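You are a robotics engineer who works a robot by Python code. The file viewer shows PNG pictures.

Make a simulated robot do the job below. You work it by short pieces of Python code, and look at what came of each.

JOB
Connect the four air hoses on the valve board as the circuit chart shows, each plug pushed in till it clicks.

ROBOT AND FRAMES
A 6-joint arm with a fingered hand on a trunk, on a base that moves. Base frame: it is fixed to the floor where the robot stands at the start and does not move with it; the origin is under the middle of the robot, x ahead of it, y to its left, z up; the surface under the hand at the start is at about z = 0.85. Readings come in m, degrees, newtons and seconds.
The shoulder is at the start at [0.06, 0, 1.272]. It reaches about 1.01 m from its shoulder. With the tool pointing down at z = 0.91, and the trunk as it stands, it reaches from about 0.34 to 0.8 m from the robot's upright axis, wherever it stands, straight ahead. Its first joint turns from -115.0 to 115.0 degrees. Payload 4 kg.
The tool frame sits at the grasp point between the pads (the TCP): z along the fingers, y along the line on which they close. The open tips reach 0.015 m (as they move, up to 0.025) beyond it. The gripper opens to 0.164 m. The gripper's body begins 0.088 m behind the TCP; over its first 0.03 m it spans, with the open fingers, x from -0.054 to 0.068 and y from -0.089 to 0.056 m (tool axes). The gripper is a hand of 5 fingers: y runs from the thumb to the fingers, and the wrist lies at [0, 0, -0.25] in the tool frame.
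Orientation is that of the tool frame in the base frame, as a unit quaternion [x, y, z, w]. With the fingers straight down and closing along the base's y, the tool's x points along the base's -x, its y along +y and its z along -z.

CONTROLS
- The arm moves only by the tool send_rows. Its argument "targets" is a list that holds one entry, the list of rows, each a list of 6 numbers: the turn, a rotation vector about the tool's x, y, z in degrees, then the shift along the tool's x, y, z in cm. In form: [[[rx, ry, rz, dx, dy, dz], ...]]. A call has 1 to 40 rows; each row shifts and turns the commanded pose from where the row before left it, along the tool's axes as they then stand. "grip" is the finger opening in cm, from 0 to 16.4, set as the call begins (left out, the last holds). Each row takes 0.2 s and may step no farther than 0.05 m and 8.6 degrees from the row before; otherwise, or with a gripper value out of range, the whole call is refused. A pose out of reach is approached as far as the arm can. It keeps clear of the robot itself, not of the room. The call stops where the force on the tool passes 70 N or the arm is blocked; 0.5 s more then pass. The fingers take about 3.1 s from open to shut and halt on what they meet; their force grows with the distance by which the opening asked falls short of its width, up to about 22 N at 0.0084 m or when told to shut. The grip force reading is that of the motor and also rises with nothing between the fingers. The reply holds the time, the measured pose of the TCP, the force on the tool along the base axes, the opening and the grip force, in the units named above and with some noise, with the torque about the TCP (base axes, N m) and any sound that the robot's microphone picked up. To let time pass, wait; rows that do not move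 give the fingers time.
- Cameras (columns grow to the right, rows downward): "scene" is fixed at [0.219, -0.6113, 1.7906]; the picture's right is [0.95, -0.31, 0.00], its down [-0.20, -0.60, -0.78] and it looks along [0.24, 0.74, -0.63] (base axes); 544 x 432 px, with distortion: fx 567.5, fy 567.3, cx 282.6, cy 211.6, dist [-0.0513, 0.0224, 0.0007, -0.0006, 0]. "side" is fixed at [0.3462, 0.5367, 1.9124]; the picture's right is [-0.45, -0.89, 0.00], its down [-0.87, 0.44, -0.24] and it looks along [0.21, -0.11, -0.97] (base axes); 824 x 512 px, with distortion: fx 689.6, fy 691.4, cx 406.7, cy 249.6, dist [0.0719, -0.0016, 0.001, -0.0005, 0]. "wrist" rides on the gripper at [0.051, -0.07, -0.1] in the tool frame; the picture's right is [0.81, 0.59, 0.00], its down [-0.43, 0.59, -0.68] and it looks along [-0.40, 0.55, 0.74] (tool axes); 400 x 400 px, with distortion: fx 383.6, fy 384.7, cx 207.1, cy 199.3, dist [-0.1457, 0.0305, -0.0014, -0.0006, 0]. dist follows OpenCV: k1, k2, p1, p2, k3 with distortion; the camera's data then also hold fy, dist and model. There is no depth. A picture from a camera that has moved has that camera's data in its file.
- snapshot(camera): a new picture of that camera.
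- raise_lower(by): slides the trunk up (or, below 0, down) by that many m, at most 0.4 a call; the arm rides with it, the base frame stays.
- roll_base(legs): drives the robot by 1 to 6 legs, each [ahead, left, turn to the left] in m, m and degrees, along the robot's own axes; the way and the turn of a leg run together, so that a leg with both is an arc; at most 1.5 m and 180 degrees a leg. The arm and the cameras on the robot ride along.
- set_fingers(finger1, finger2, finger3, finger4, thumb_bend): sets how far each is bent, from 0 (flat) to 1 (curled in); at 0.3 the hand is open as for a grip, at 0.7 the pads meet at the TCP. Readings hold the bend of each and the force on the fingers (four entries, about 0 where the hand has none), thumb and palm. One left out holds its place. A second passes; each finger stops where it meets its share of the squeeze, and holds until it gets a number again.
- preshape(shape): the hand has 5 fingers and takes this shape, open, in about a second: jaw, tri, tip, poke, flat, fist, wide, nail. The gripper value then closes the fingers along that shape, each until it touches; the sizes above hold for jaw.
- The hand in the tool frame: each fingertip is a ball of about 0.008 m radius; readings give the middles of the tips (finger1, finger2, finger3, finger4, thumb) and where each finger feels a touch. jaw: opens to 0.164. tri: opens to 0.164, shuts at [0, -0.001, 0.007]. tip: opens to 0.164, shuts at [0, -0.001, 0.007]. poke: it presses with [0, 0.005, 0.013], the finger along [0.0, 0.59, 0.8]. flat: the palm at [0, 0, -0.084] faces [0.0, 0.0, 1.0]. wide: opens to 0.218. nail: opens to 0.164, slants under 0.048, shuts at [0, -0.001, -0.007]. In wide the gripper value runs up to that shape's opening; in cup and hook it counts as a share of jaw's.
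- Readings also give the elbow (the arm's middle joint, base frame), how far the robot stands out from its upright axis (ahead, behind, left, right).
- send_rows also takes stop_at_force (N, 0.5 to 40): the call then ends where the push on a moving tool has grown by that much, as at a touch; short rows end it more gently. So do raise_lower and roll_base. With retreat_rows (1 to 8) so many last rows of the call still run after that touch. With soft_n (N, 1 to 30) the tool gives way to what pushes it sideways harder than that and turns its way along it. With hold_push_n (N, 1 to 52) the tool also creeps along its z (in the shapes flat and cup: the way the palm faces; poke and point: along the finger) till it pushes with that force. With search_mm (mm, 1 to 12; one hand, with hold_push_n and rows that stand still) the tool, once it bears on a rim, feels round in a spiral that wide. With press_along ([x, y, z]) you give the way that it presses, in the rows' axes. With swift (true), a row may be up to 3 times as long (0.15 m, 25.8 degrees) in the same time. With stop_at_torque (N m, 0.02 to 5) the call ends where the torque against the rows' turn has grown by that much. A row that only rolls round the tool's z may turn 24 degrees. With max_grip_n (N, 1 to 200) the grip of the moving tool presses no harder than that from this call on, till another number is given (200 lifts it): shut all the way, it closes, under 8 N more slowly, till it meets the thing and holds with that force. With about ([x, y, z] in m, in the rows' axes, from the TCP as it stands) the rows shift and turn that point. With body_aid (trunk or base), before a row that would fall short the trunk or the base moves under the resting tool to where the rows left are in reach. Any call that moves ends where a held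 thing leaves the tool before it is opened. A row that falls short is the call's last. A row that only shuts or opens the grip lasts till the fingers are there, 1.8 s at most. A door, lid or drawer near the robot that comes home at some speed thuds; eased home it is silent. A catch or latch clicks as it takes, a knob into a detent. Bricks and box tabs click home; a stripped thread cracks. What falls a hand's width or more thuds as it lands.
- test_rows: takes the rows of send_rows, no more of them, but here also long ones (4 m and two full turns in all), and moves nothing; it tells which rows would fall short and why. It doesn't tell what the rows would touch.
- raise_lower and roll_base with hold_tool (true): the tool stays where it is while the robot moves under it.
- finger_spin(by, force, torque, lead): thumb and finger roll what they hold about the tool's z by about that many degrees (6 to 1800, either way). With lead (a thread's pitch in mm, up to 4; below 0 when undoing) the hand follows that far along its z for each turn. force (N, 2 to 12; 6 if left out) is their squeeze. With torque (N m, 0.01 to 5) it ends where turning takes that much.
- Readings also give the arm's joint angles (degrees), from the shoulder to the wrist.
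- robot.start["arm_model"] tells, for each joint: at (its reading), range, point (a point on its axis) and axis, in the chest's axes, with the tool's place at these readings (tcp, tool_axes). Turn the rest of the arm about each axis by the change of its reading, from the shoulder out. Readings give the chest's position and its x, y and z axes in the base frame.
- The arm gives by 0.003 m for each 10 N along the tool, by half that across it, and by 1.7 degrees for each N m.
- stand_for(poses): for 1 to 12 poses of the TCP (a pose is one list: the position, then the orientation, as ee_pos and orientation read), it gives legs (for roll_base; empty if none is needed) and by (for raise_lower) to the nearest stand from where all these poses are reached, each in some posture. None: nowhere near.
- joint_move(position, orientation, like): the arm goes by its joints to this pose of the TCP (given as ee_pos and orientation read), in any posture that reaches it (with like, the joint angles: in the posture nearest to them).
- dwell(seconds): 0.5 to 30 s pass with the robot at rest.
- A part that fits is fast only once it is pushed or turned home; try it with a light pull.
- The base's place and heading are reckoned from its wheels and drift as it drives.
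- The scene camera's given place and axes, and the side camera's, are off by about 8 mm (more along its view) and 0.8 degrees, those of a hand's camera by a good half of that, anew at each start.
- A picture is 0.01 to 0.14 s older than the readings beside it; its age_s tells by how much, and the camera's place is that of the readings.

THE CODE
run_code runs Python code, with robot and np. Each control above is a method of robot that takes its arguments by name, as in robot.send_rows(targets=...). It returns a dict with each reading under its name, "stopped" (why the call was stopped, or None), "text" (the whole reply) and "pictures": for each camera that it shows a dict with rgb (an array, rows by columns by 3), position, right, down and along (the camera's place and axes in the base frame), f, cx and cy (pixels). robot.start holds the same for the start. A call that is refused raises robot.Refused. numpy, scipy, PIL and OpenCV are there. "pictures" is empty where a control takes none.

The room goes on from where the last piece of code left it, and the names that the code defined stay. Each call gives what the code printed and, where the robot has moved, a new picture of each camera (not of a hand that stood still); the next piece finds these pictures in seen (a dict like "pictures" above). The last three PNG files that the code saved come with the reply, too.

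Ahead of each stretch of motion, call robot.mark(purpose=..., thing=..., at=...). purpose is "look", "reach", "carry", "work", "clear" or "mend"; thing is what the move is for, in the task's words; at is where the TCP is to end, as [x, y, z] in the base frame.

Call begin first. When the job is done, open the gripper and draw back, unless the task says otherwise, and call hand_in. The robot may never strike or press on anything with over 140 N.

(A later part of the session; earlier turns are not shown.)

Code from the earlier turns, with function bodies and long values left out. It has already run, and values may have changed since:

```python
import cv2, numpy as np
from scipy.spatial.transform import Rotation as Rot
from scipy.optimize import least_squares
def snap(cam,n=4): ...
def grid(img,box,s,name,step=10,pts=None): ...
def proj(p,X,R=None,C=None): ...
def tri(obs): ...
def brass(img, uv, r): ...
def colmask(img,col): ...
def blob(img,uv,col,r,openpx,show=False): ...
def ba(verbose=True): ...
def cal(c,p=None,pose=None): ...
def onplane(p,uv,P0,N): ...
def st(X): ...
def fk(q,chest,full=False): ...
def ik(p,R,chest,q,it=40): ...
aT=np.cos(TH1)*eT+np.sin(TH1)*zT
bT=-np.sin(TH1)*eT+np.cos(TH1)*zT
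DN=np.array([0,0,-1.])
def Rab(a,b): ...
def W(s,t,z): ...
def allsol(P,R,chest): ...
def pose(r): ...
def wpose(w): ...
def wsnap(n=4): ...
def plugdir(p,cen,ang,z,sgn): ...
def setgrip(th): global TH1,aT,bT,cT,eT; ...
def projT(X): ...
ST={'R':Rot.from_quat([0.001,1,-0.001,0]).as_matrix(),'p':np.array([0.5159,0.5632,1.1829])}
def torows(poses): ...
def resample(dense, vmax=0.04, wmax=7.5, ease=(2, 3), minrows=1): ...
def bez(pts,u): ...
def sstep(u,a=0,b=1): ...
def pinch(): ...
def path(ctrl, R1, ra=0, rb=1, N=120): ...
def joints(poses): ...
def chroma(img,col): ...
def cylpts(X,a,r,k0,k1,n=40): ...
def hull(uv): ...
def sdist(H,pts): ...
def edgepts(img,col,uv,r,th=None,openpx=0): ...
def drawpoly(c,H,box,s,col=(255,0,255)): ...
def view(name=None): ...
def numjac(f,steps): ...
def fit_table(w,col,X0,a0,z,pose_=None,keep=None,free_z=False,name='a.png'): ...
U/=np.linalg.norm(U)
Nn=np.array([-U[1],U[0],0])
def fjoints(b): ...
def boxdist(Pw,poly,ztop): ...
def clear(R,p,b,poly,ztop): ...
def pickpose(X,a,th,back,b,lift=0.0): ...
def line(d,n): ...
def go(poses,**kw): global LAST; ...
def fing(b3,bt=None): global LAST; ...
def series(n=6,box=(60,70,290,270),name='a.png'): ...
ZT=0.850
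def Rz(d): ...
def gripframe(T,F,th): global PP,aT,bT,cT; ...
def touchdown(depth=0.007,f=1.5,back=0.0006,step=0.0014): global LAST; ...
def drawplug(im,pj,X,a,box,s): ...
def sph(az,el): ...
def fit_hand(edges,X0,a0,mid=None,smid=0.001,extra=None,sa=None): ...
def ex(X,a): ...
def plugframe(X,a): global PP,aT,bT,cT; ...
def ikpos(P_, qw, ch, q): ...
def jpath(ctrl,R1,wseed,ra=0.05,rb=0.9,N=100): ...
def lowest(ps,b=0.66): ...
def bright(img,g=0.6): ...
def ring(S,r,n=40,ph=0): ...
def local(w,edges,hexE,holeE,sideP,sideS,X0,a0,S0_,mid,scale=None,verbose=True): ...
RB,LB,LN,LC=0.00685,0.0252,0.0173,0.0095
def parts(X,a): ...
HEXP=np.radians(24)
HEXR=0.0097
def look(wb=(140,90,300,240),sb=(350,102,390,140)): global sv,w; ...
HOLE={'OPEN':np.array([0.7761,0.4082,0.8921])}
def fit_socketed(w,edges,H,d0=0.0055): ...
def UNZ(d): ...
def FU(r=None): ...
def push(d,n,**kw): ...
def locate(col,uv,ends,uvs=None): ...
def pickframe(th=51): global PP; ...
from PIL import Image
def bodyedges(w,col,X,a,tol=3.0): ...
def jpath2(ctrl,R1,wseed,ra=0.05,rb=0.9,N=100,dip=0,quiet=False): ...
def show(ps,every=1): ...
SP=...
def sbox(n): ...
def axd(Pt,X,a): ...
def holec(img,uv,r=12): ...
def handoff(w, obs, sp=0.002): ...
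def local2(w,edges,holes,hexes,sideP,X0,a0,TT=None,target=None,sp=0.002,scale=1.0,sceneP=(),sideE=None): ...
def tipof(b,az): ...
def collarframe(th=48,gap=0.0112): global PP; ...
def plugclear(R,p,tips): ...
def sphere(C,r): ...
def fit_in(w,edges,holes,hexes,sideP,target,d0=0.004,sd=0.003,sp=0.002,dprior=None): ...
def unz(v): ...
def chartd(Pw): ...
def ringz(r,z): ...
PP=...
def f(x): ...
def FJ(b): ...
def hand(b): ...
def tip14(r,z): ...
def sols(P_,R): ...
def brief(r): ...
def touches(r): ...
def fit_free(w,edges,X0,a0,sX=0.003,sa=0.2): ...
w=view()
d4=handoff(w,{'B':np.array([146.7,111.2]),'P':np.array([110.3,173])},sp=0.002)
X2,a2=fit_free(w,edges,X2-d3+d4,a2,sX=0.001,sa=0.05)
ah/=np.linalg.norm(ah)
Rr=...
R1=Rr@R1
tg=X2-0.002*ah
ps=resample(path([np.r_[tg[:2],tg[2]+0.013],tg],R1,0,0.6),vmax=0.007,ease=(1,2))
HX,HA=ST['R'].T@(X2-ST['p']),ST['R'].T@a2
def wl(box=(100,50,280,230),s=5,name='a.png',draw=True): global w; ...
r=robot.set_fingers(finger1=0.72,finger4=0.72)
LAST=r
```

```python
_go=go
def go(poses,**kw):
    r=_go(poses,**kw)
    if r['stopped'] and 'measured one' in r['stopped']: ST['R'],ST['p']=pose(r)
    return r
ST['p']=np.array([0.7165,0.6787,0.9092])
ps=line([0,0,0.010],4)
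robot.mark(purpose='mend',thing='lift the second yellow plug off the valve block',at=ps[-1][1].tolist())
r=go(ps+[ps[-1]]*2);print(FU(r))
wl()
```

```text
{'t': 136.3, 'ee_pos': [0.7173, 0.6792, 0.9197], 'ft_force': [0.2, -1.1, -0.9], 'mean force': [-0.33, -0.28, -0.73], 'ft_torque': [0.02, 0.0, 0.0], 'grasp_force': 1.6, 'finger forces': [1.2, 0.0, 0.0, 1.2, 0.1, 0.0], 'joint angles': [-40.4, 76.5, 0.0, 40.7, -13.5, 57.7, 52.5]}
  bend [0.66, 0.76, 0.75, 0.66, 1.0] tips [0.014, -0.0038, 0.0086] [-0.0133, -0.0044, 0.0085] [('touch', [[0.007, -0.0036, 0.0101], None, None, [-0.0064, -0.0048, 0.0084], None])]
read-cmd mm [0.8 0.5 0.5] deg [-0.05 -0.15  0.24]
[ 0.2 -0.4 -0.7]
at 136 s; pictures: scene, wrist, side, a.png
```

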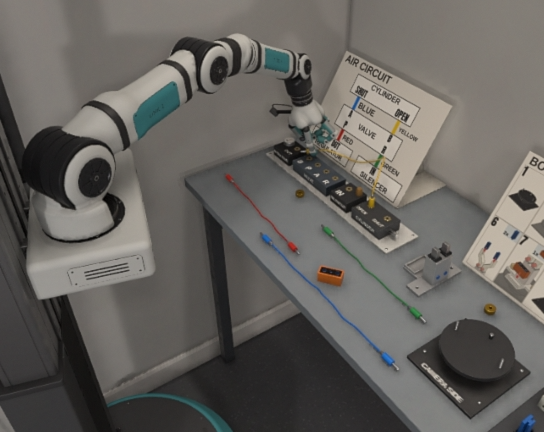

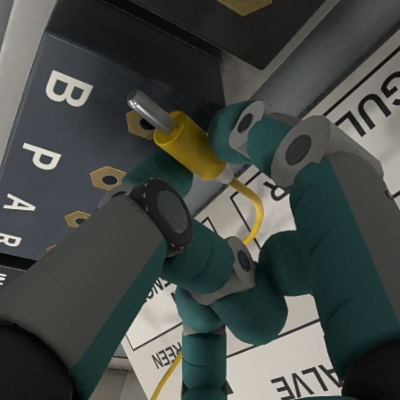

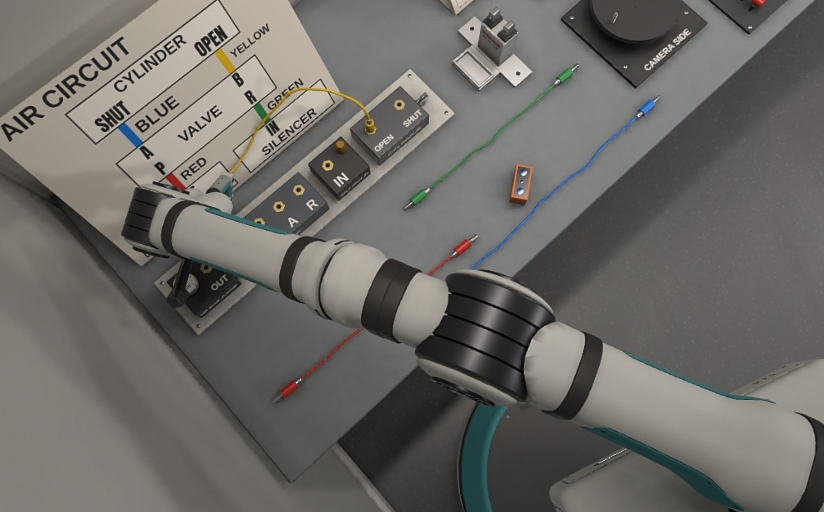

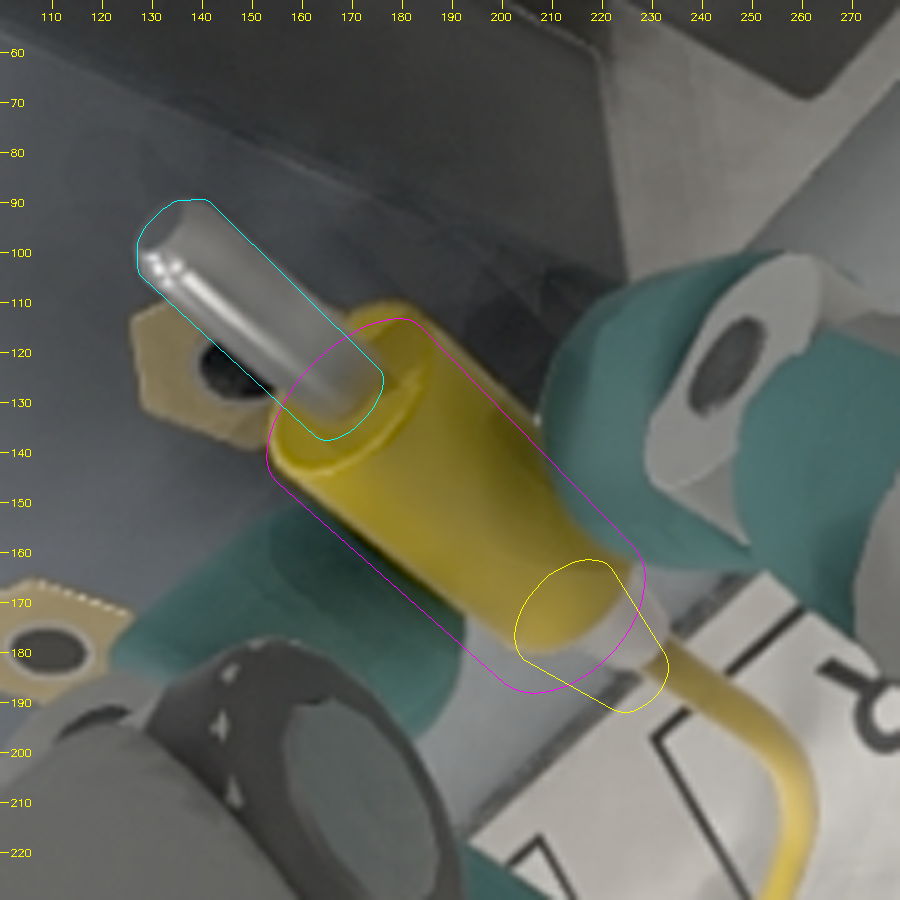

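```python
gripframe(np.array([-0.0135,-0.0042,0.0085]),np.array([0.0138,-0.0042,0.0085]),30)
R1=Rab(-U,DN);tg=W(0.05,-0.122,ZT+0.0125);p0=pinch()
dense=jpath2([p0+[0,0,0.025],W(0.06,-0.09,0.97),tg+0.01*U+[0,0,0.05],tg],R1,[53,38,59],0.05,0.85)
ps=resample(dense,vmax=0.025,wmax=7,ease=(2,5));show(ps,2)
robot.mark(purpose='mend',thing='lay the second yellow plug on the table to change its angle in the pinch',at=ps[-1][1].tolist())
r=go(ps+[ps[-1]]);print(FU(r))
HX,HA=PP+0.004*aT,aT.copy()
wl()
```

```text
q0 [-40.  77.  40. -13.  58.  53.] q1 [-30.  62.  85.  52.  38.  60.] turn 83.0 direct 80.0
0 [0.053 0.014] 0.917 a [-0.25 -0.71 -0.66] z [ 0.13  0.16 -0.98] 0.06 [-40.  76.  41. -13.  58.  53.]
2 [ 0.055 -0.005] 0.93 a [-0.43 -0.7  -0.58] z [ 0.02  0.1  -1.  ] 0.074 [-38.  70.  50.  -4.  55.  54.]
4 [ 0.056 -0.03 ] 0.937 a [-0.62 -0.64 -0.45] z [-0.12  0.04 -0.99] 0.08 [-35.  65.  60.   8.  52.  55.]
6 [ 0.057 -0.054] 0.938 a [-0.78 -0.54 -0.32] z [-0.25  0.   -0.97] 0.081 [-33.  61.  68.  18.  48.  56.]
8 [ 0.058 -0.076] 0.934 a [-0.9  -0.4  -0.19] z [-0.36 -0.01 -0.93] 0.076 [-31.  58.  76.  29.  45.  57.]
10 [ 0.057 -0.096] 0.922 a [-0.97 -0.22 -0.08] z [-0.44  0.   -0.9 ] 0.065 [-30.  57.  82.  40.  42.  58.]
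12 [ 0.056 -0.114] 0.901 a [-1.   -0.03 -0.01] z [-0.5   0.02 -0.87] 0.045 [-29.  58.  87.  50.  39.  59.]
14 [ 0.052 -0.121] 0.874 a [-1.  0.  0.] z [-0.5   0.01 -0.87] 0.019 [-29.  61.  86.  52.  38.  60.]
16 [ 0.05  -0.122] 0.863 a [-1.  0.  0.] z [-0.5  -0.   -0.87] 0.007 [-30.  62.  85.  52.  38.  60.]
{'t': 140.2, 'ee_pos': [0.5845, 0.6335, 0.8678], 'ft_force': [0.6, 0.6, -0.7], 'ft_torque': [0.02, 0.01, 0.0], 'grasp_force': 0.9, 'finger forces': [1.1, 0.0, 0.0, 1.1, 0.1, 0.1], 'joint angles': [-29.4, 62.0, 0.0, 85.0, 52.6, 38.0, 58.7]}
  bend [0.66, 0.76, 0.75, 0.67, 1.0] tips [0.014, -0.0038, 0.0086] [-0.0133, -0.0044, 0.0085] [('touch', [[0.007, -0.0031, 0.0087], None, None, [-0.0061, -0.0034, 0.0096], None])]
read-cmd mm [ 2.2 -1.5  0. ] deg [ 0.17 -0.29  0.36]
[-0.4  0.7 -0.7]
at 140 s; pictures: scene, wrist, side, a.png
```

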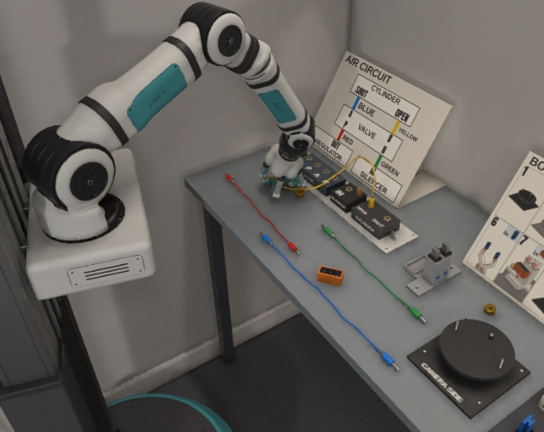

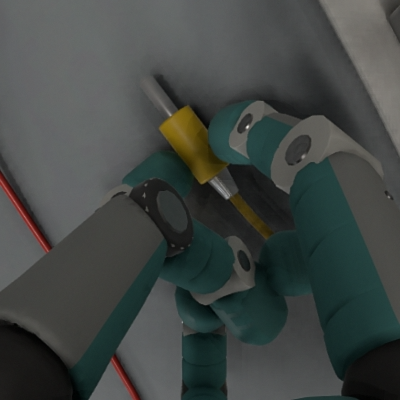

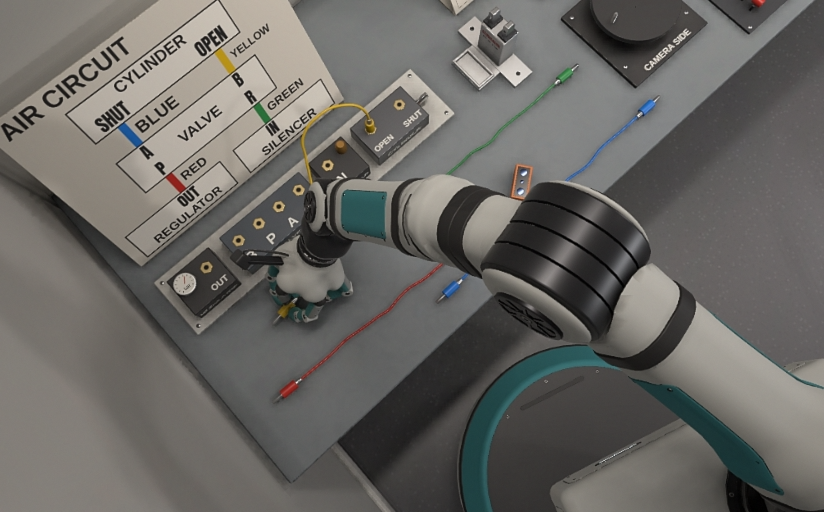

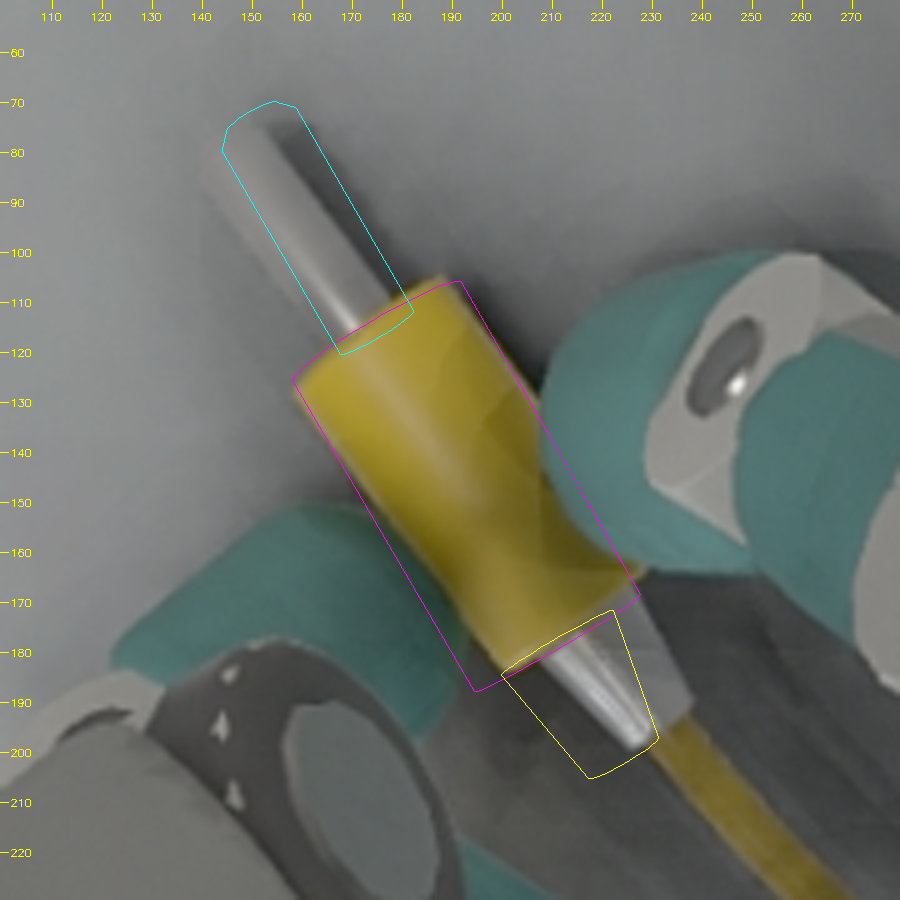

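```python
def autoedges(w,col,X,a,excl=None):
    uv=projT(X)[0];E=edgepts(w['rgb'],col,uv,62)
    H0=hull(projT(cylpts(X,a,RB+0.003,-LB/2-0.001,LB/2+0.003)));E=E[sdist(H0,E)>0]
    return E[sdist(hull(E),E)<0.6]
edges={'body':np.array([(158.3,126.5),(165,119.5),(175,111.5),(187,104.3),(191,107.5),(198,117),(206,127.5),(160,130),(168,141),(177,153.5),(188,168),(199,182),(202,183.3),(229,163.5)]),
 'collar':np.array([(228,169),(233,179.5),(238.5,190),(229,198.5),(220,193),(209,184)]),'nose':np.array([(153,76.5),(163,89.5),(174,104),(142,87),(152,101)])}
TT=touches(LAST)
for ex in (None,lambda X,a:np.array([(axd(t,X,a)-0.0066)/0.0008 for t in TT]+[a[0]/0.05])):
    X_,a_=fit_hand(edges,HX,HA,extra=ex);print(a_.round(3),'pinch behind centre',((X_-PP)@a_).round(4),'delta',((X_-PP)@bT).round(4))
HX,HA=X_,a_
im=grid(bright(w['rgb']),(100,50,280,230),5,None,10);drawplug(im,projT,HX,HA,(100,50,280,230),5);Image.fromarray(im).save('a.png')
sv=snap('side',6);uv=proj(cal('side'),pinch())[0];box=(int(uv[0])-30,int(uv[1])-25,int(uv[0])+25,int(uv[1])+25);im=grid(bright(sv['rgb'],0.7),box,16,None,5);drawplug(im,lambda Q:proj(cal('side'),ST['p']+Q@ST['R'].T),HX,HA,box,16);Image.fromarray(im).save('b.png')
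```

```text
hand fit [ 0.0005 -0.0071  0.0122] az/el [-98.7  30.2] sd [0.2 0.3 0.4] [0.9 1.8] res 0.69
[-0.131 -0.854  0.503] pinch behind centre 0.0043 delta 0.0017
hand fit [ 0.0005 -0.0071  0.0123] az/el [-98.4  29.7] sd [0.2 0.3 0.4] [0.9 1.8] res 0.76
[-0.127 -0.859  0.496] pinch behind centre 0.0043 delta 0.0019
at 140 s; pictures: a.png, b.png
```

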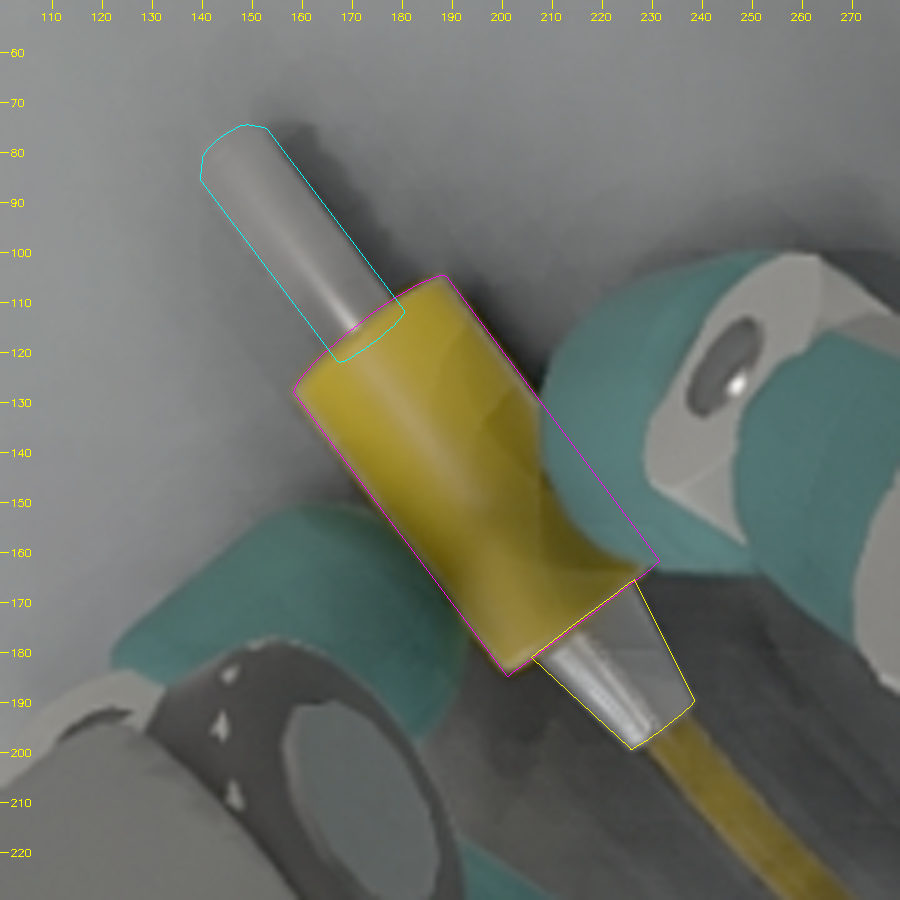

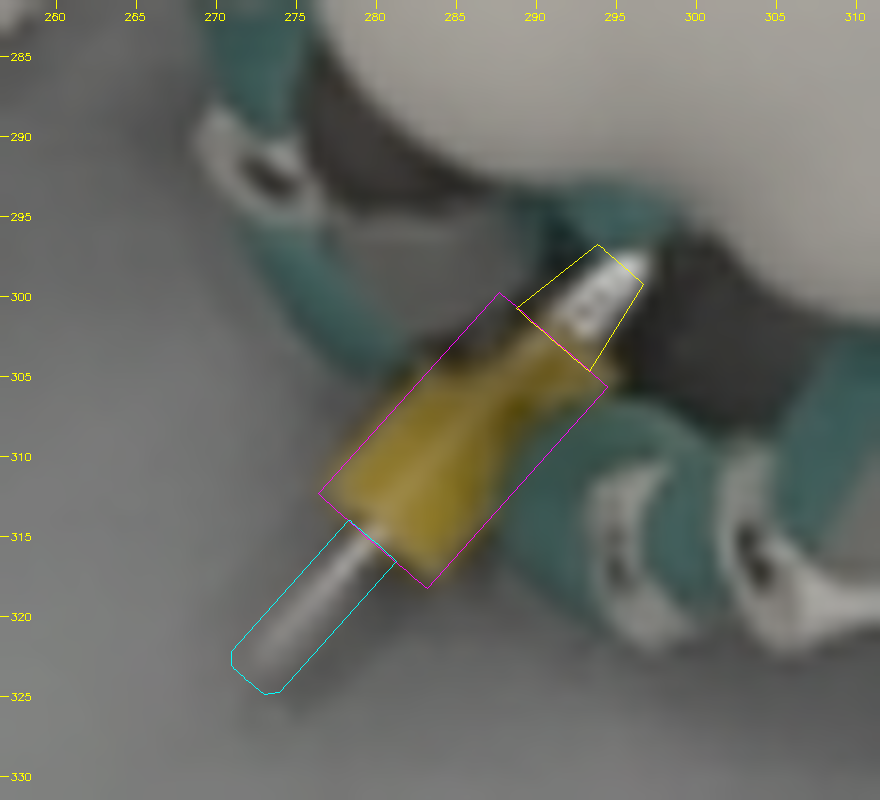

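```python
robot.mark(purpose='mend',thing='tighten the pinch on the second yellow plug',at=ST['p'].tolist())
r=go([(ST['R'],ST['p'])],max_grip_n=22)
r=robot.set_fingers(finger1=0.8,finger4=0.8);LAST=r;brief(r);print(FU(r))
wl()
```

```text
{'t': 140.7, 'ee_pos': [0.5844, 0.6334, 0.8677], 'ft_force': [0.8, -0.4, -1.0], 'mean force': [0.4, 0.27, -0.07], 'ft_torque': [-0.01, 0.01, -0.05], 'grasp_force': 1.6, 'finger forces': [1.0, 0.0, 0.0, 1.2, 0.0, 0.0], 'joint angles': [-29.4, 62.0, 0.0, 85.0, 52.6, 38.0, 58.7]}
  bend [0.66, 0.76, 0.75, 0.67, 1.0] tips [0.014, -0.0038, 0.0086] [-0.0133, -0.0044, 0.0085] [('touch', [[0.0068, -0.0029, 0.0087], None, None, [-0.0059, -0.0045, 0.0097], None])]
read-cmd mm [ 2.1 -1.6 -0.1] deg [ 0.15 -0.18  0.39]
{'t': 141.6, 'ee_pos': [0.5844, 0.6334, 0.8677], 'ft_force': [-0.2, 0.0, -0.2], 'mean force': [-0.2, 0.03, 0.18], 'ft_torque': [-0.01, -0.02, -0.01], 'grasp_force': 5.9, 'finger forces': [5.5, 0.1, 0.1, 5.7, 0.1, 0.0], 'joint angles': [-29.4, 62.0, 0.0, 85.0, 52.6, 38.0, 58.7]}
  bend [0.67, 0.76, 0.75, 0.68, 1.0] tips [0.0125, -0.0025, 0.0086] [-0.0126, -0.0023, 0.0072] [('touch', [[0.0071, -0.0008, 0.0092], None, None, [-0.0059, -0.0006, 0.0086], None])]
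[-0.1 -0.2  0.2]
at 142 s; pictures: scene, wrist, side, a.png
```

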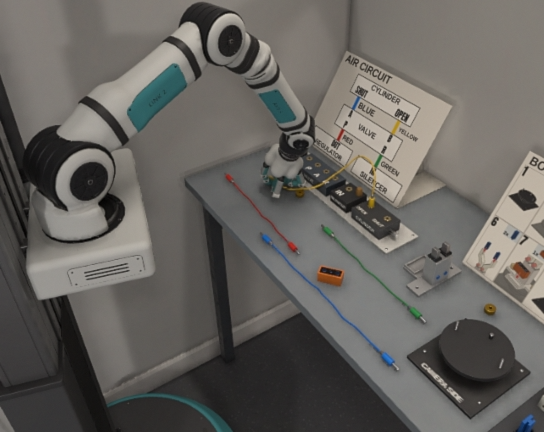

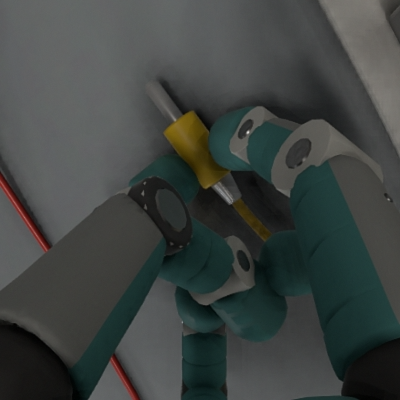

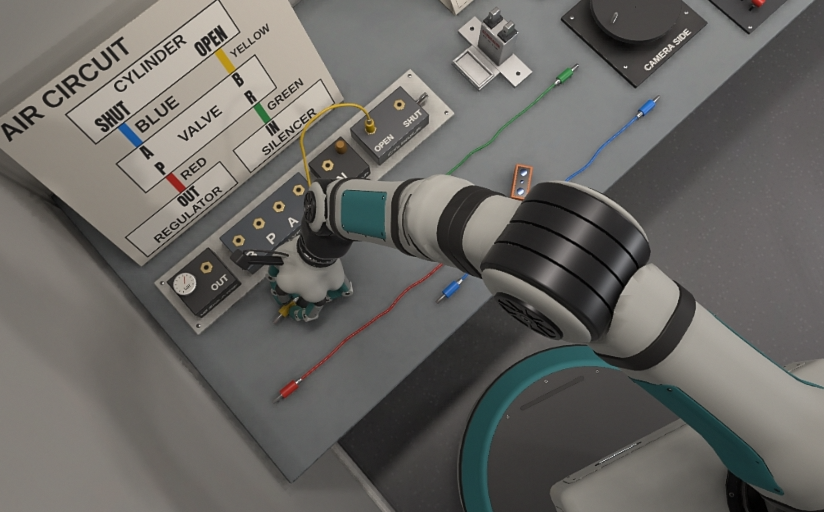

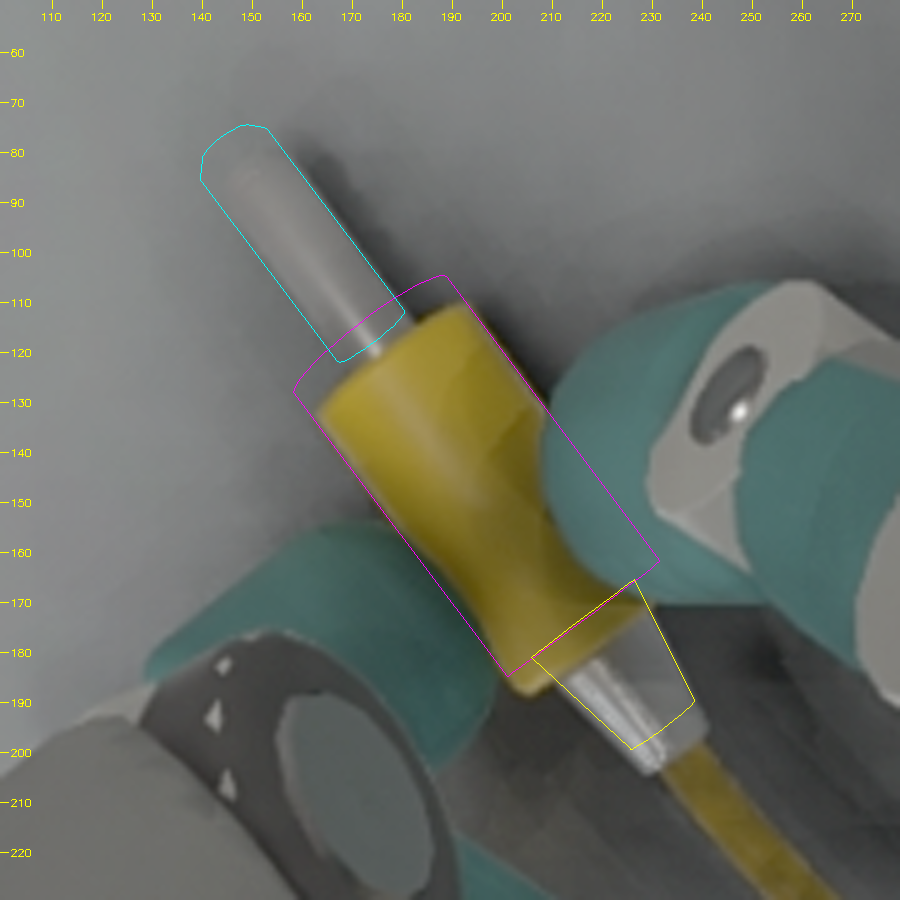

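```python
def bodyE(w,col,X,a):
    uv=projT(X)[0];E=edgepts(w['rgb'],col,uv,62)
    H0=hull(projT(cylpts(X,a,RB+0.003,-LB/2-0.0015,LB/2+0.003)));E=E[sdist(H0,E)>0]
    return E
def refit(w,col,X0,a0,extraE=None,TT=None,sa=None,name='a.png',tol=0.7):
    E=bodyE(w,col,X0,a0);E=E[np.abs(sdist(hull(E),E))<tol]
    # leave out the stretch where the fingertips hide the body, and the hose
    ax=projT(np.array([X0+a0*LB/2,X0-a0*LB/2]));u=(ax[1]-ax[0]);Lp=np.linalg.norm(u);u/=Lp;k=(E-ax[0])@u/Lp;sd_=(E-ax[0])@np.array([u[1],-u[0]])
    E=E[~((sd_>0)&(k>0.3))]
    ed={'body':E[::2]};ed.update(extraE or {})
    ex=(lambda X,a:np.array([(axd(t,X,a)-0.0066)/0.0008 for t in TT]+[a[0]/0.06])) if TT else None
    X,a=fit_hand(ed,X0,a0,extra=ex,sa=sa)
    box=(100,50,280,230);im=grid(bright(w['rgb']),box,5,None,10);drawplug(im,projT,X,a,box,5)
    for q in E: cv2.circle(im,tuple(np.round((q-box[:2]+0.5)*5).astype(int).tolist()),1,(255,255,255),-1)
    if name: Image.fromarray(im).save(name)
    return X,a,ed
HX,HA,ed=refit(w,'yellow',HX-0.0024*HA,HA,{'collar':np.array([(231,174),(236,185),(241.5,196),(230,204),(220,196),(212,188)])},touches(LAST))
HA=sph(np.arctan2(HA[1],HA[0])+np.radians(1),np.arcsin(HA[2]))
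plugframe(HX,HA);R1=Rab(DN,Nn);dB=-0.001*U+0.002*Nn;tg=HOLE['B']+dB+[0,0,0.012+LN+LB/2];p0=pinch()
dense=jpath2([p0+[0,0,0.09],W(0.066,-0.06,1.0),W(0.062,0.03,1.0),tg+0.005*Nn+[0,0,0.03],tg],R1,[41,-39,-19],0.08,0.85)
ps=resample(dense,vmax=0.035,wmax=7.0);show(ps,2)
```

```text
hand fit [ 0.0005 -0.0047  0.0117] az/el [-97.8  30.4] sd [0.1 0.2 0.3] [0.6 1. ] res 0.64
q0 [-30.  62.  85.  52.  38.  60.] q1 [-45.  59.  95.  41. -39. -13.] turn 120.0 direct 114.0
0 [ 0.048 -0.121] 0.872 a [-0.99 -0.1  -0.01] z [-0.5   0.01 -0.87] 0.018 [-30.  61.  86.  52.  38.  60.]
2 [ 0.051 -0.11 ] 0.917 a [-0.99 -0.15 -0.06] z [-0.47  0.09 -0.88] 0.062 [-30.  54.  91.  52.  34.  56.]
4 [ 0.054 -0.091] 0.945 a [-0.96 -0.22 -0.19] z [-0.41  0.22 -0.89] 0.087 [-32.  49.  95.  50.  25.  48.]
6 [ 0.057 -0.072] 0.962 a [-0.9  -0.27 -0.34] z [-0.34  0.34 -0.88] 0.102 [-34.  46.  97.  49.  17.  40.]
8 [ 0.059 -0.054] 0.973 a [-0.81 -0.3  -0.5 ] z [-0.27  0.46 -0.85] 0.112 [-36.  45.  98.  48.   8.  31.]
10 [ 0.06  -0.036] 0.979 a [-0.7  -0.28 -0.66] z [-0.2   0.57 -0.8 ] 0.116 [-38.  45.  99.  46.  -2.  23.]
12 [ 0.061 -0.021] 0.981 a [-0.55 -0.24 -0.8 ] z [-0.14  0.66 -0.74] 0.117 [-40.  47.  99.  45. -11.  14.]
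14 [ 0.061 -0.008] 0.979 a [-0.38 -0.17 -0.91] z [-0.09  0.75 -0.66] 0.115 [-41.  49.  99.  44. -20.   5.]
16 [0.061 0.002] 0.972 a [-0.2  -0.08 -0.98] z [-0.04  0.82 -0.57] 0.11 [-43.  53.  98.  43. -30.  -4.]
18 [0.061 0.006] 0.958 a [-0.02  0.01 -1.  ] z [-0.    0.87 -0.49] 0.087 [-45.  57.  96.  42. -38. -12.]
20 [0.061 0.002] 0.934 a [-0. -0. -1.] z [-0.    0.86 -0.51] 0.064 [-45.  59.  95.  41. -39. -13.]
at 142 s; pictures: a.png
```

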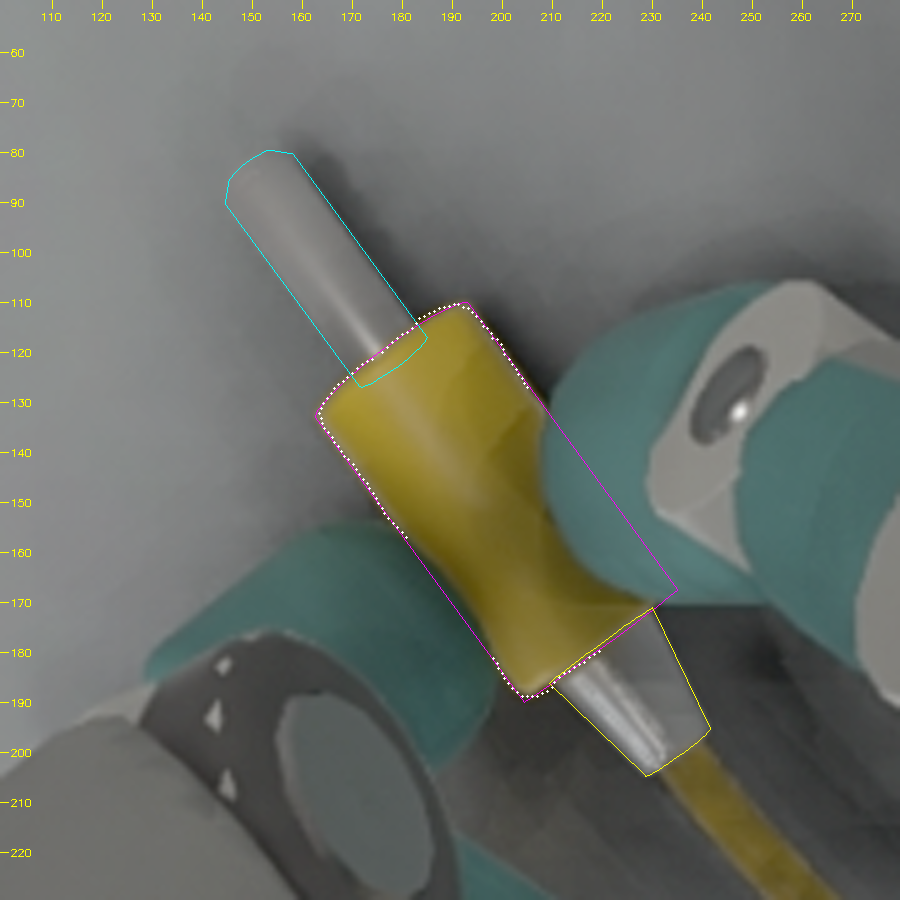

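```python
robot.mark(purpose='carry',thing='second plug of the yellow hose, to valve port B',at=ps[-1][1].tolist())
r=go(ps+[ps[-1]],max_grip_n=200)
wl((60,10,280,230),4);sv=snap('side',6);grid(bright(sv['rgb'],0.7),sbox('B'),22,'b.png',2);
```

```text
{'t': 146.3, 'ee_pos': [0.6965, 0.6639, 0.9436], 'ft_force': [0.1, 0.3, 0.0], 'ft_torque': [-0.01, -0.01, 0.01], 'grasp_force': 5.1, 'finger forces': [5.4, 0.1, 0.0, 5.5, 0.0, 0.0], 'joint angles': [-44.7, 59.3, 0.0, 95.4, 40.1, -38.8, -11.6]}
  bend [0.67, 0.76, 0.75, 0.68, 1.0] tips [0.0125, -0.0025, 0.0086] [-0.0112, -0.0019, 0.0069] [('touch', [[0.008, -0.0018, 0.0105], None, None, [-0.0064, -0.0013, 0.0091], None])]
read-cmd mm [ 1.9  0.1 -0.2] deg [-0.07 -0.35  0.31]
at 146 s; pictures: scene, wrist, side, a.png, b.png
```

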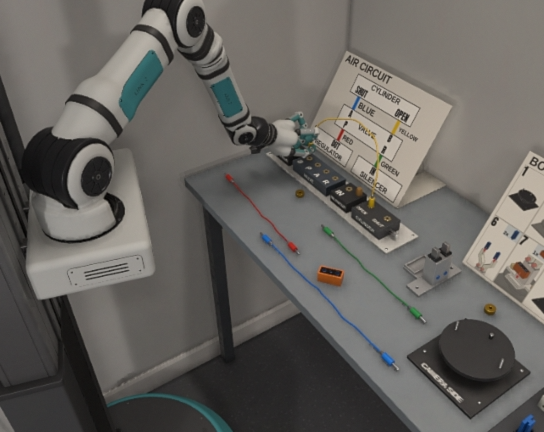

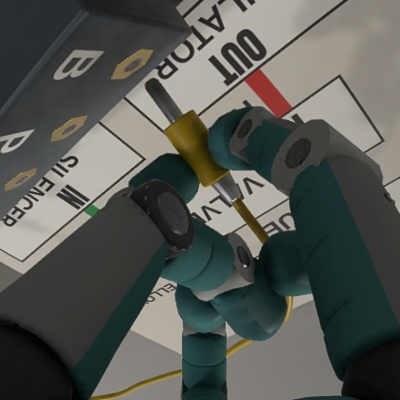

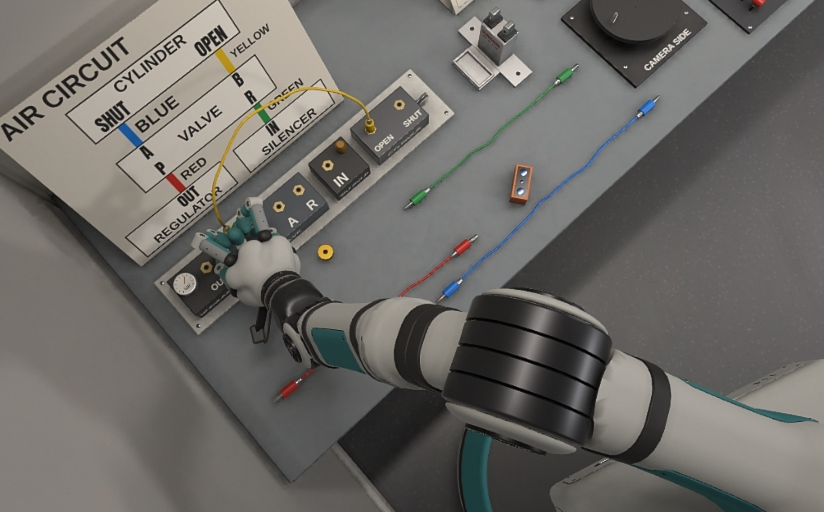

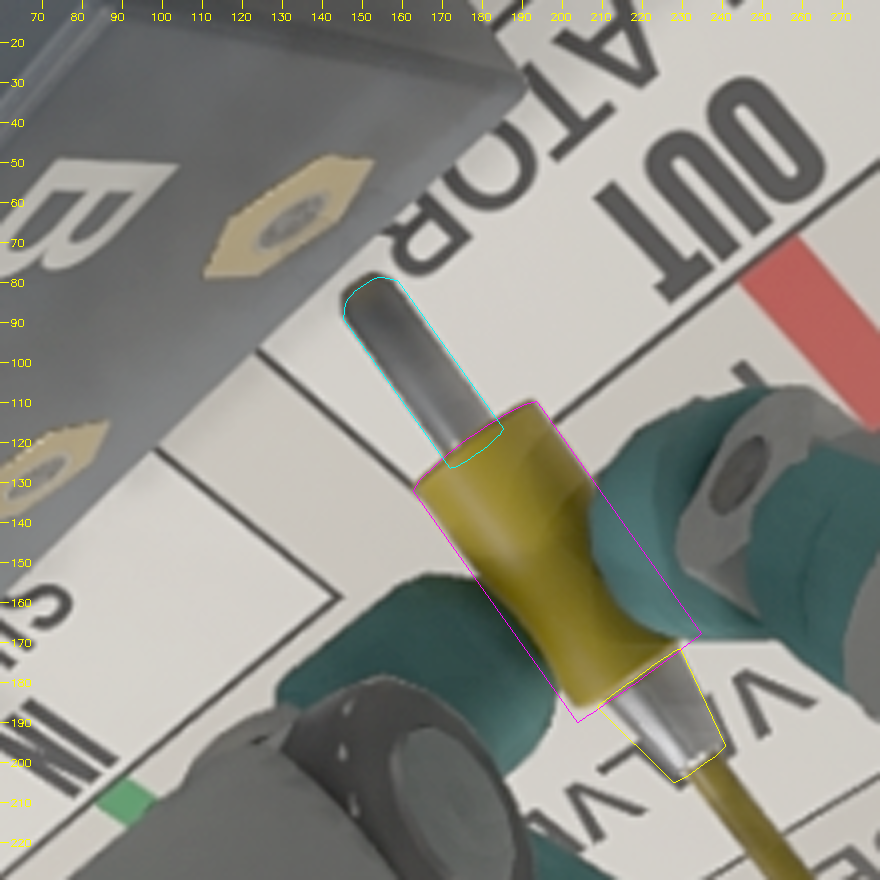

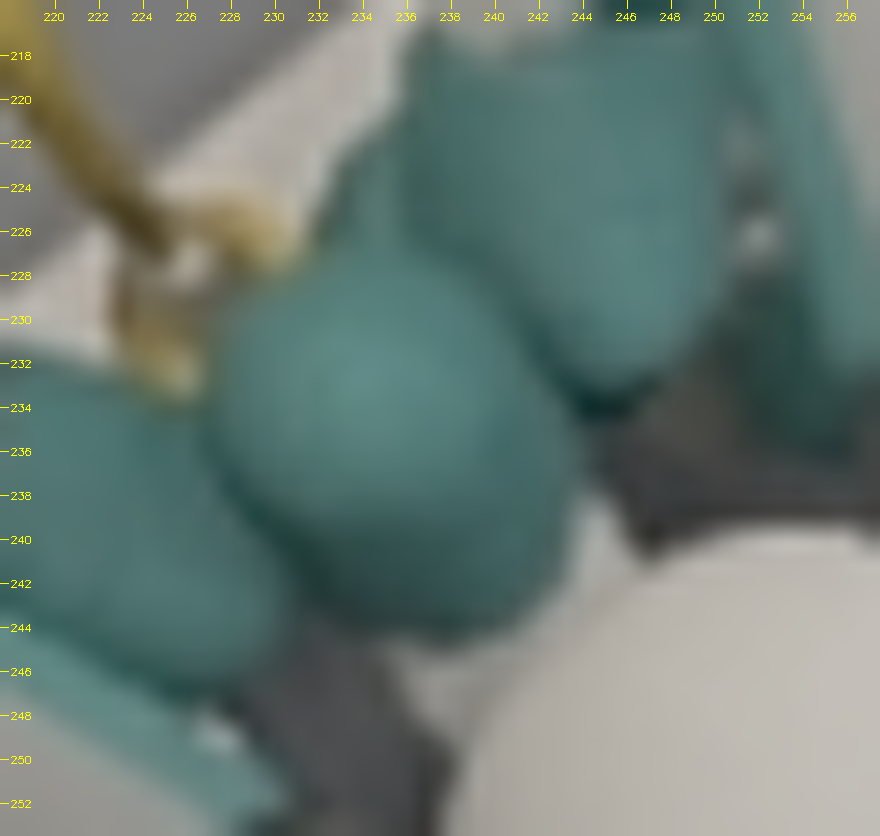

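```python
def hexedges(w,n,d=np.zeros(3)):
    c=cal('wrist',w,(w['est'][0],w['cmd'][1]));H=hull(proj(c,ring(HOLE[n]+d,HEXR+0.005,12,0)));uv=proj(c,HOLE[n]+d)[0]
    img=w['rgb'].astype(np.float32);s=4;g=cv2.resize((img[...,0]-img[...,2])/(img.sum(2)/3+25),None,fx=s,fy=s,interpolation=cv2.INTER_CUBIC)
    M=np.zeros(g.shape,np.uint8);cv2.fillPoly(M,[np.round((np.array(H).reshape(-1,2)+0.5)*s).astype(np.int32)],1);M=cv2.dilate(M,np.ones((33,33),np.uint8))
    v=g[M>0];lo,hi=np.percentile(v,20),np.percentile(v,95);m=((g>(lo+hi)/2)&(M>0)).astype(np.uint8)
    cs,_=cv2.findContours(m,cv2.RETR_EXTERNAL,cv2.CHAIN_APPROX_NONE);k=max(cs,key=cv2.contourArea).reshape(-1,2)[::10];E=(k+0.5)/s-0.5
    E=E[(E.min(1)>1.5)&(E.max(1)<398)]
    return E[np.abs(sdist(hull(E),E))<0.6]
def noseE(w,X,a):
    # steepest brightness step across the nose's outline
    g=cv2.GaussianBlur(w['rgb'].astype(np.float32).mean(2),(0,0),0.6);H=np.array(hull(projT(parts(X,a)['nose']))).reshape(-1,2).astype(float);C=H.mean(0);out=[]
    body=hull(projT(cylpts(X,a,RB+0.001,-LB/2,LB/2+0.001)));from scipy.ndimage import map_coordinates as mc
    for p,q in zip(H,np.roll(H,-1,0)):
        L=np.linalg.norm(q-p)
        if L<0.5: continue
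        n=np.array([(q-p)[1],-(q-p)[0]])/L;n*=np.sign(n@(p-C))
        for u in np.arange(0.5,max(L/4,0.6)):
            m=p+(q-p)*min(u*4/L,0.5 if L<4 else 1)
            if sdist(body,m[None])[0]>0: continue
            ts=np.arange(-3,3.01,0.25);v=mc(g,(m+ts[:,None]*n)[:,::-1].T,order=1);dv=np.diff(v);i=np.argmax(dv)
            if dv[i]>2.0 and 0<i<len(dv)-1: out.append(m+n*(ts[i]+0.125))
    return np.array(out).reshape(-1,2)
def local3(w,col,target,names,sideP,X0,a0,d0=np.zeros(3),extraE=None,sp=0.002,box=(0,20,260,230)):
    Rt,pt=w['est'][0],w['cmd'][1];c=cal('wrist',w,(Rt,pt));sdc=cal('side')
    _,_,ed=refit(w,col,X0,a0,None,touches(LAST),sa=0.05,name=None);En=noseE(w,X0,a0)
    if len(En): ed['nose']=En
    ed.update(extraE or {});HE={n:hexedges(w,n,d0) for n in names};TT=touches(LAST)
    off=np.array(SP[target])-proj(sdc,HOLE[target])[0]
    def f(x):
        X=x[:3];a=sph(x[3],x[4]);d=x[5:8];P_=parts(X,a);Rw=Rot.from_rotvec(x[8:11]).as_matrix()
        r=[sdist(hull(projT(P_[n])),E)/(0.9 if n=='body' else 0.7) for n,E in ed.items()]
        r.append([(axd(t,X,a)-0.0066)/0.001 for t in TT]);r.append((a-a0)/0.04)
        for n,E in HE.items(): r.append(sdist(hull(proj(c,(ring(HOLE[n],HEXR,6,HEXP)-HOLE[target])@Rw.T+HOLE[target]+d)),E)/1.0)
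        for kk,uv,sg in sideP: r.append((proj(sdc,pt-d+Rt@(X+a*kk))[0]+off-uv)/sg)
        r.append((d-d0)/sp);r.append(x[8:11]/0.005)
        return np.concatenate(r)
    x0=np.r_[X0,np.arctan2(a0[1],a0[0]),np.arcsin(a0[2]),d0,0,0,0];stp=[1e-4]*3+[3e-3]*2+[1e-4]*3+[1e-3]*3
    s=least_squares(f,x0,x_scale=np.array(stp)*10,loss='soft_l1',f_scale=1.5,jac=numjac(f,stp));x=s.x
    X=x[:3];a=sph(x[3],x[4]);d=x[5:8];tip=pt+Rt@(X+a*(LB/2+LN));aw=Rt@a;e=HOLE[target]+d-tip
    def g(x): return HOLE[target]+x[5:8]-(pt+Rt@(x[:3]+sph(x[3],x[4])*(LB/2+LN)))
    Jg=np.array([U,Nn,[0,0,1]])@numjac(g,stp)(x);C=np.linalg.inv(s.jac.T@s.jac)
    print('X',X.round(4),'az/el',np.degrees(x[3:5]).round(1),'shift',unz(d),'rot',np.degrees(x[8:]).round(2),'res',np.abs(s.fun).mean().round(2))
    print('  hole - tip',unz(e),'sd',(np.sqrt(np.diag(Jg@C@Jg.T))*1e3).round(1),'nose dir U,N deg',np.degrees([aw@U,aw@Nn]).round(1),'side rear',(proj(sdc,pt-d+Rt@(X-a*LB/2))[0]+off).round(1),'collar end',(proj(sdc,pt-d+Rt@(X-a*(LB/2+LC)))[0]+off).round(1))
    im=grid(bright(w['rgb']),box,4,None,10);drawplug(im,projT,X,a,box,4);Rw=Rot.from_rotvec(x[8:11]).as_matrix()
    for n,E in HE.items(): drawpoly(im,hull(proj(c,(ring(HOLE[n],HEXR,6,HEXP)-HOLE[target])@Rw.T+HOLE[target]+d)),box,4)
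    for q in np.concatenate(list(HE.values())+list(ed.values())): cv2.circle(im,tuple(np.round((q-box[:2]+0.5)*4).astype(int).tolist()),1,(255,255,255),-1)
    Image.fromarray(im).save('a.png')
    return X,a,d,e
def sideov(target,X,a,d,name='b.png'):
    sdc=cal('side');off=np.array(SP[target])-proj(sdc,HOLE[target])[0];box=sbox(target);im=grid(bright(sv['rgb'],0.7),box,22,None,2)
    pj=lambda Q:proj(sdc,ST['p']-d+Q@w['est'][0].T)+off
    drawpoly(im,hull(pj(cylpts(X,a,RB,-LB/2,-LB/2))),box,22);drawpoly(im,hull(pj(parts(X,a)['collar'])),box,22,(255,255,0));Image.fromarray(im).save(name)
SP['B']=(237.9,239.9)
Xa,aa,da,ea=local3(w,'yellow','B',['B','P','A'],[],HX,HA)
Xb,ab,db,eb=local3(w,'yellow','B',['B','P','A'],[(-LB/2,(227.1,229.1),0.5)],HX,HA,da)
sideov('B',Xb,ab,db)
```

```text
hand fit [-0.0004 -0.0035  0.0145] az/el [-97.7  28.8] sd [0.2 0.2 0.4] [0.8 1.3] res 0.8
X [-0.0008 -0.0037  0.0154] az/el [-92.9  20.5] shift [0.3 0.8 2.6] rot [ 0.32 -0.12 -0.12] res 0.46
  hole - tip [ 1.8  0.1 -8.8] sd [0.5 0.9 0.3] nose dir U,N deg [-3.6 -9.7] side rear [226.5 227.2] collar end [224.4 224.4]
hand fit [-0.0004 -0.0035  0.0145] az/el [-97.7  28.8] sd [0.2 0.2 0.4] [0.8 1.3] res 0.8
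X [-0.0006 -0.0038  0.0151] az/el [-93.3  21.2] shift [0.8 1.6 2.3] rot [ 0.27 -0.23 -0.34] res 0.47
  hole - tip [ 2.2  0.9 -9.1] sd [0.4 0.9 0.3] nose dir U,N deg [-3.2 -8.9] side rear [226.6 228.1] collar end [224.5 225.4]
at 146 s; pictures: a.png, b.png
```

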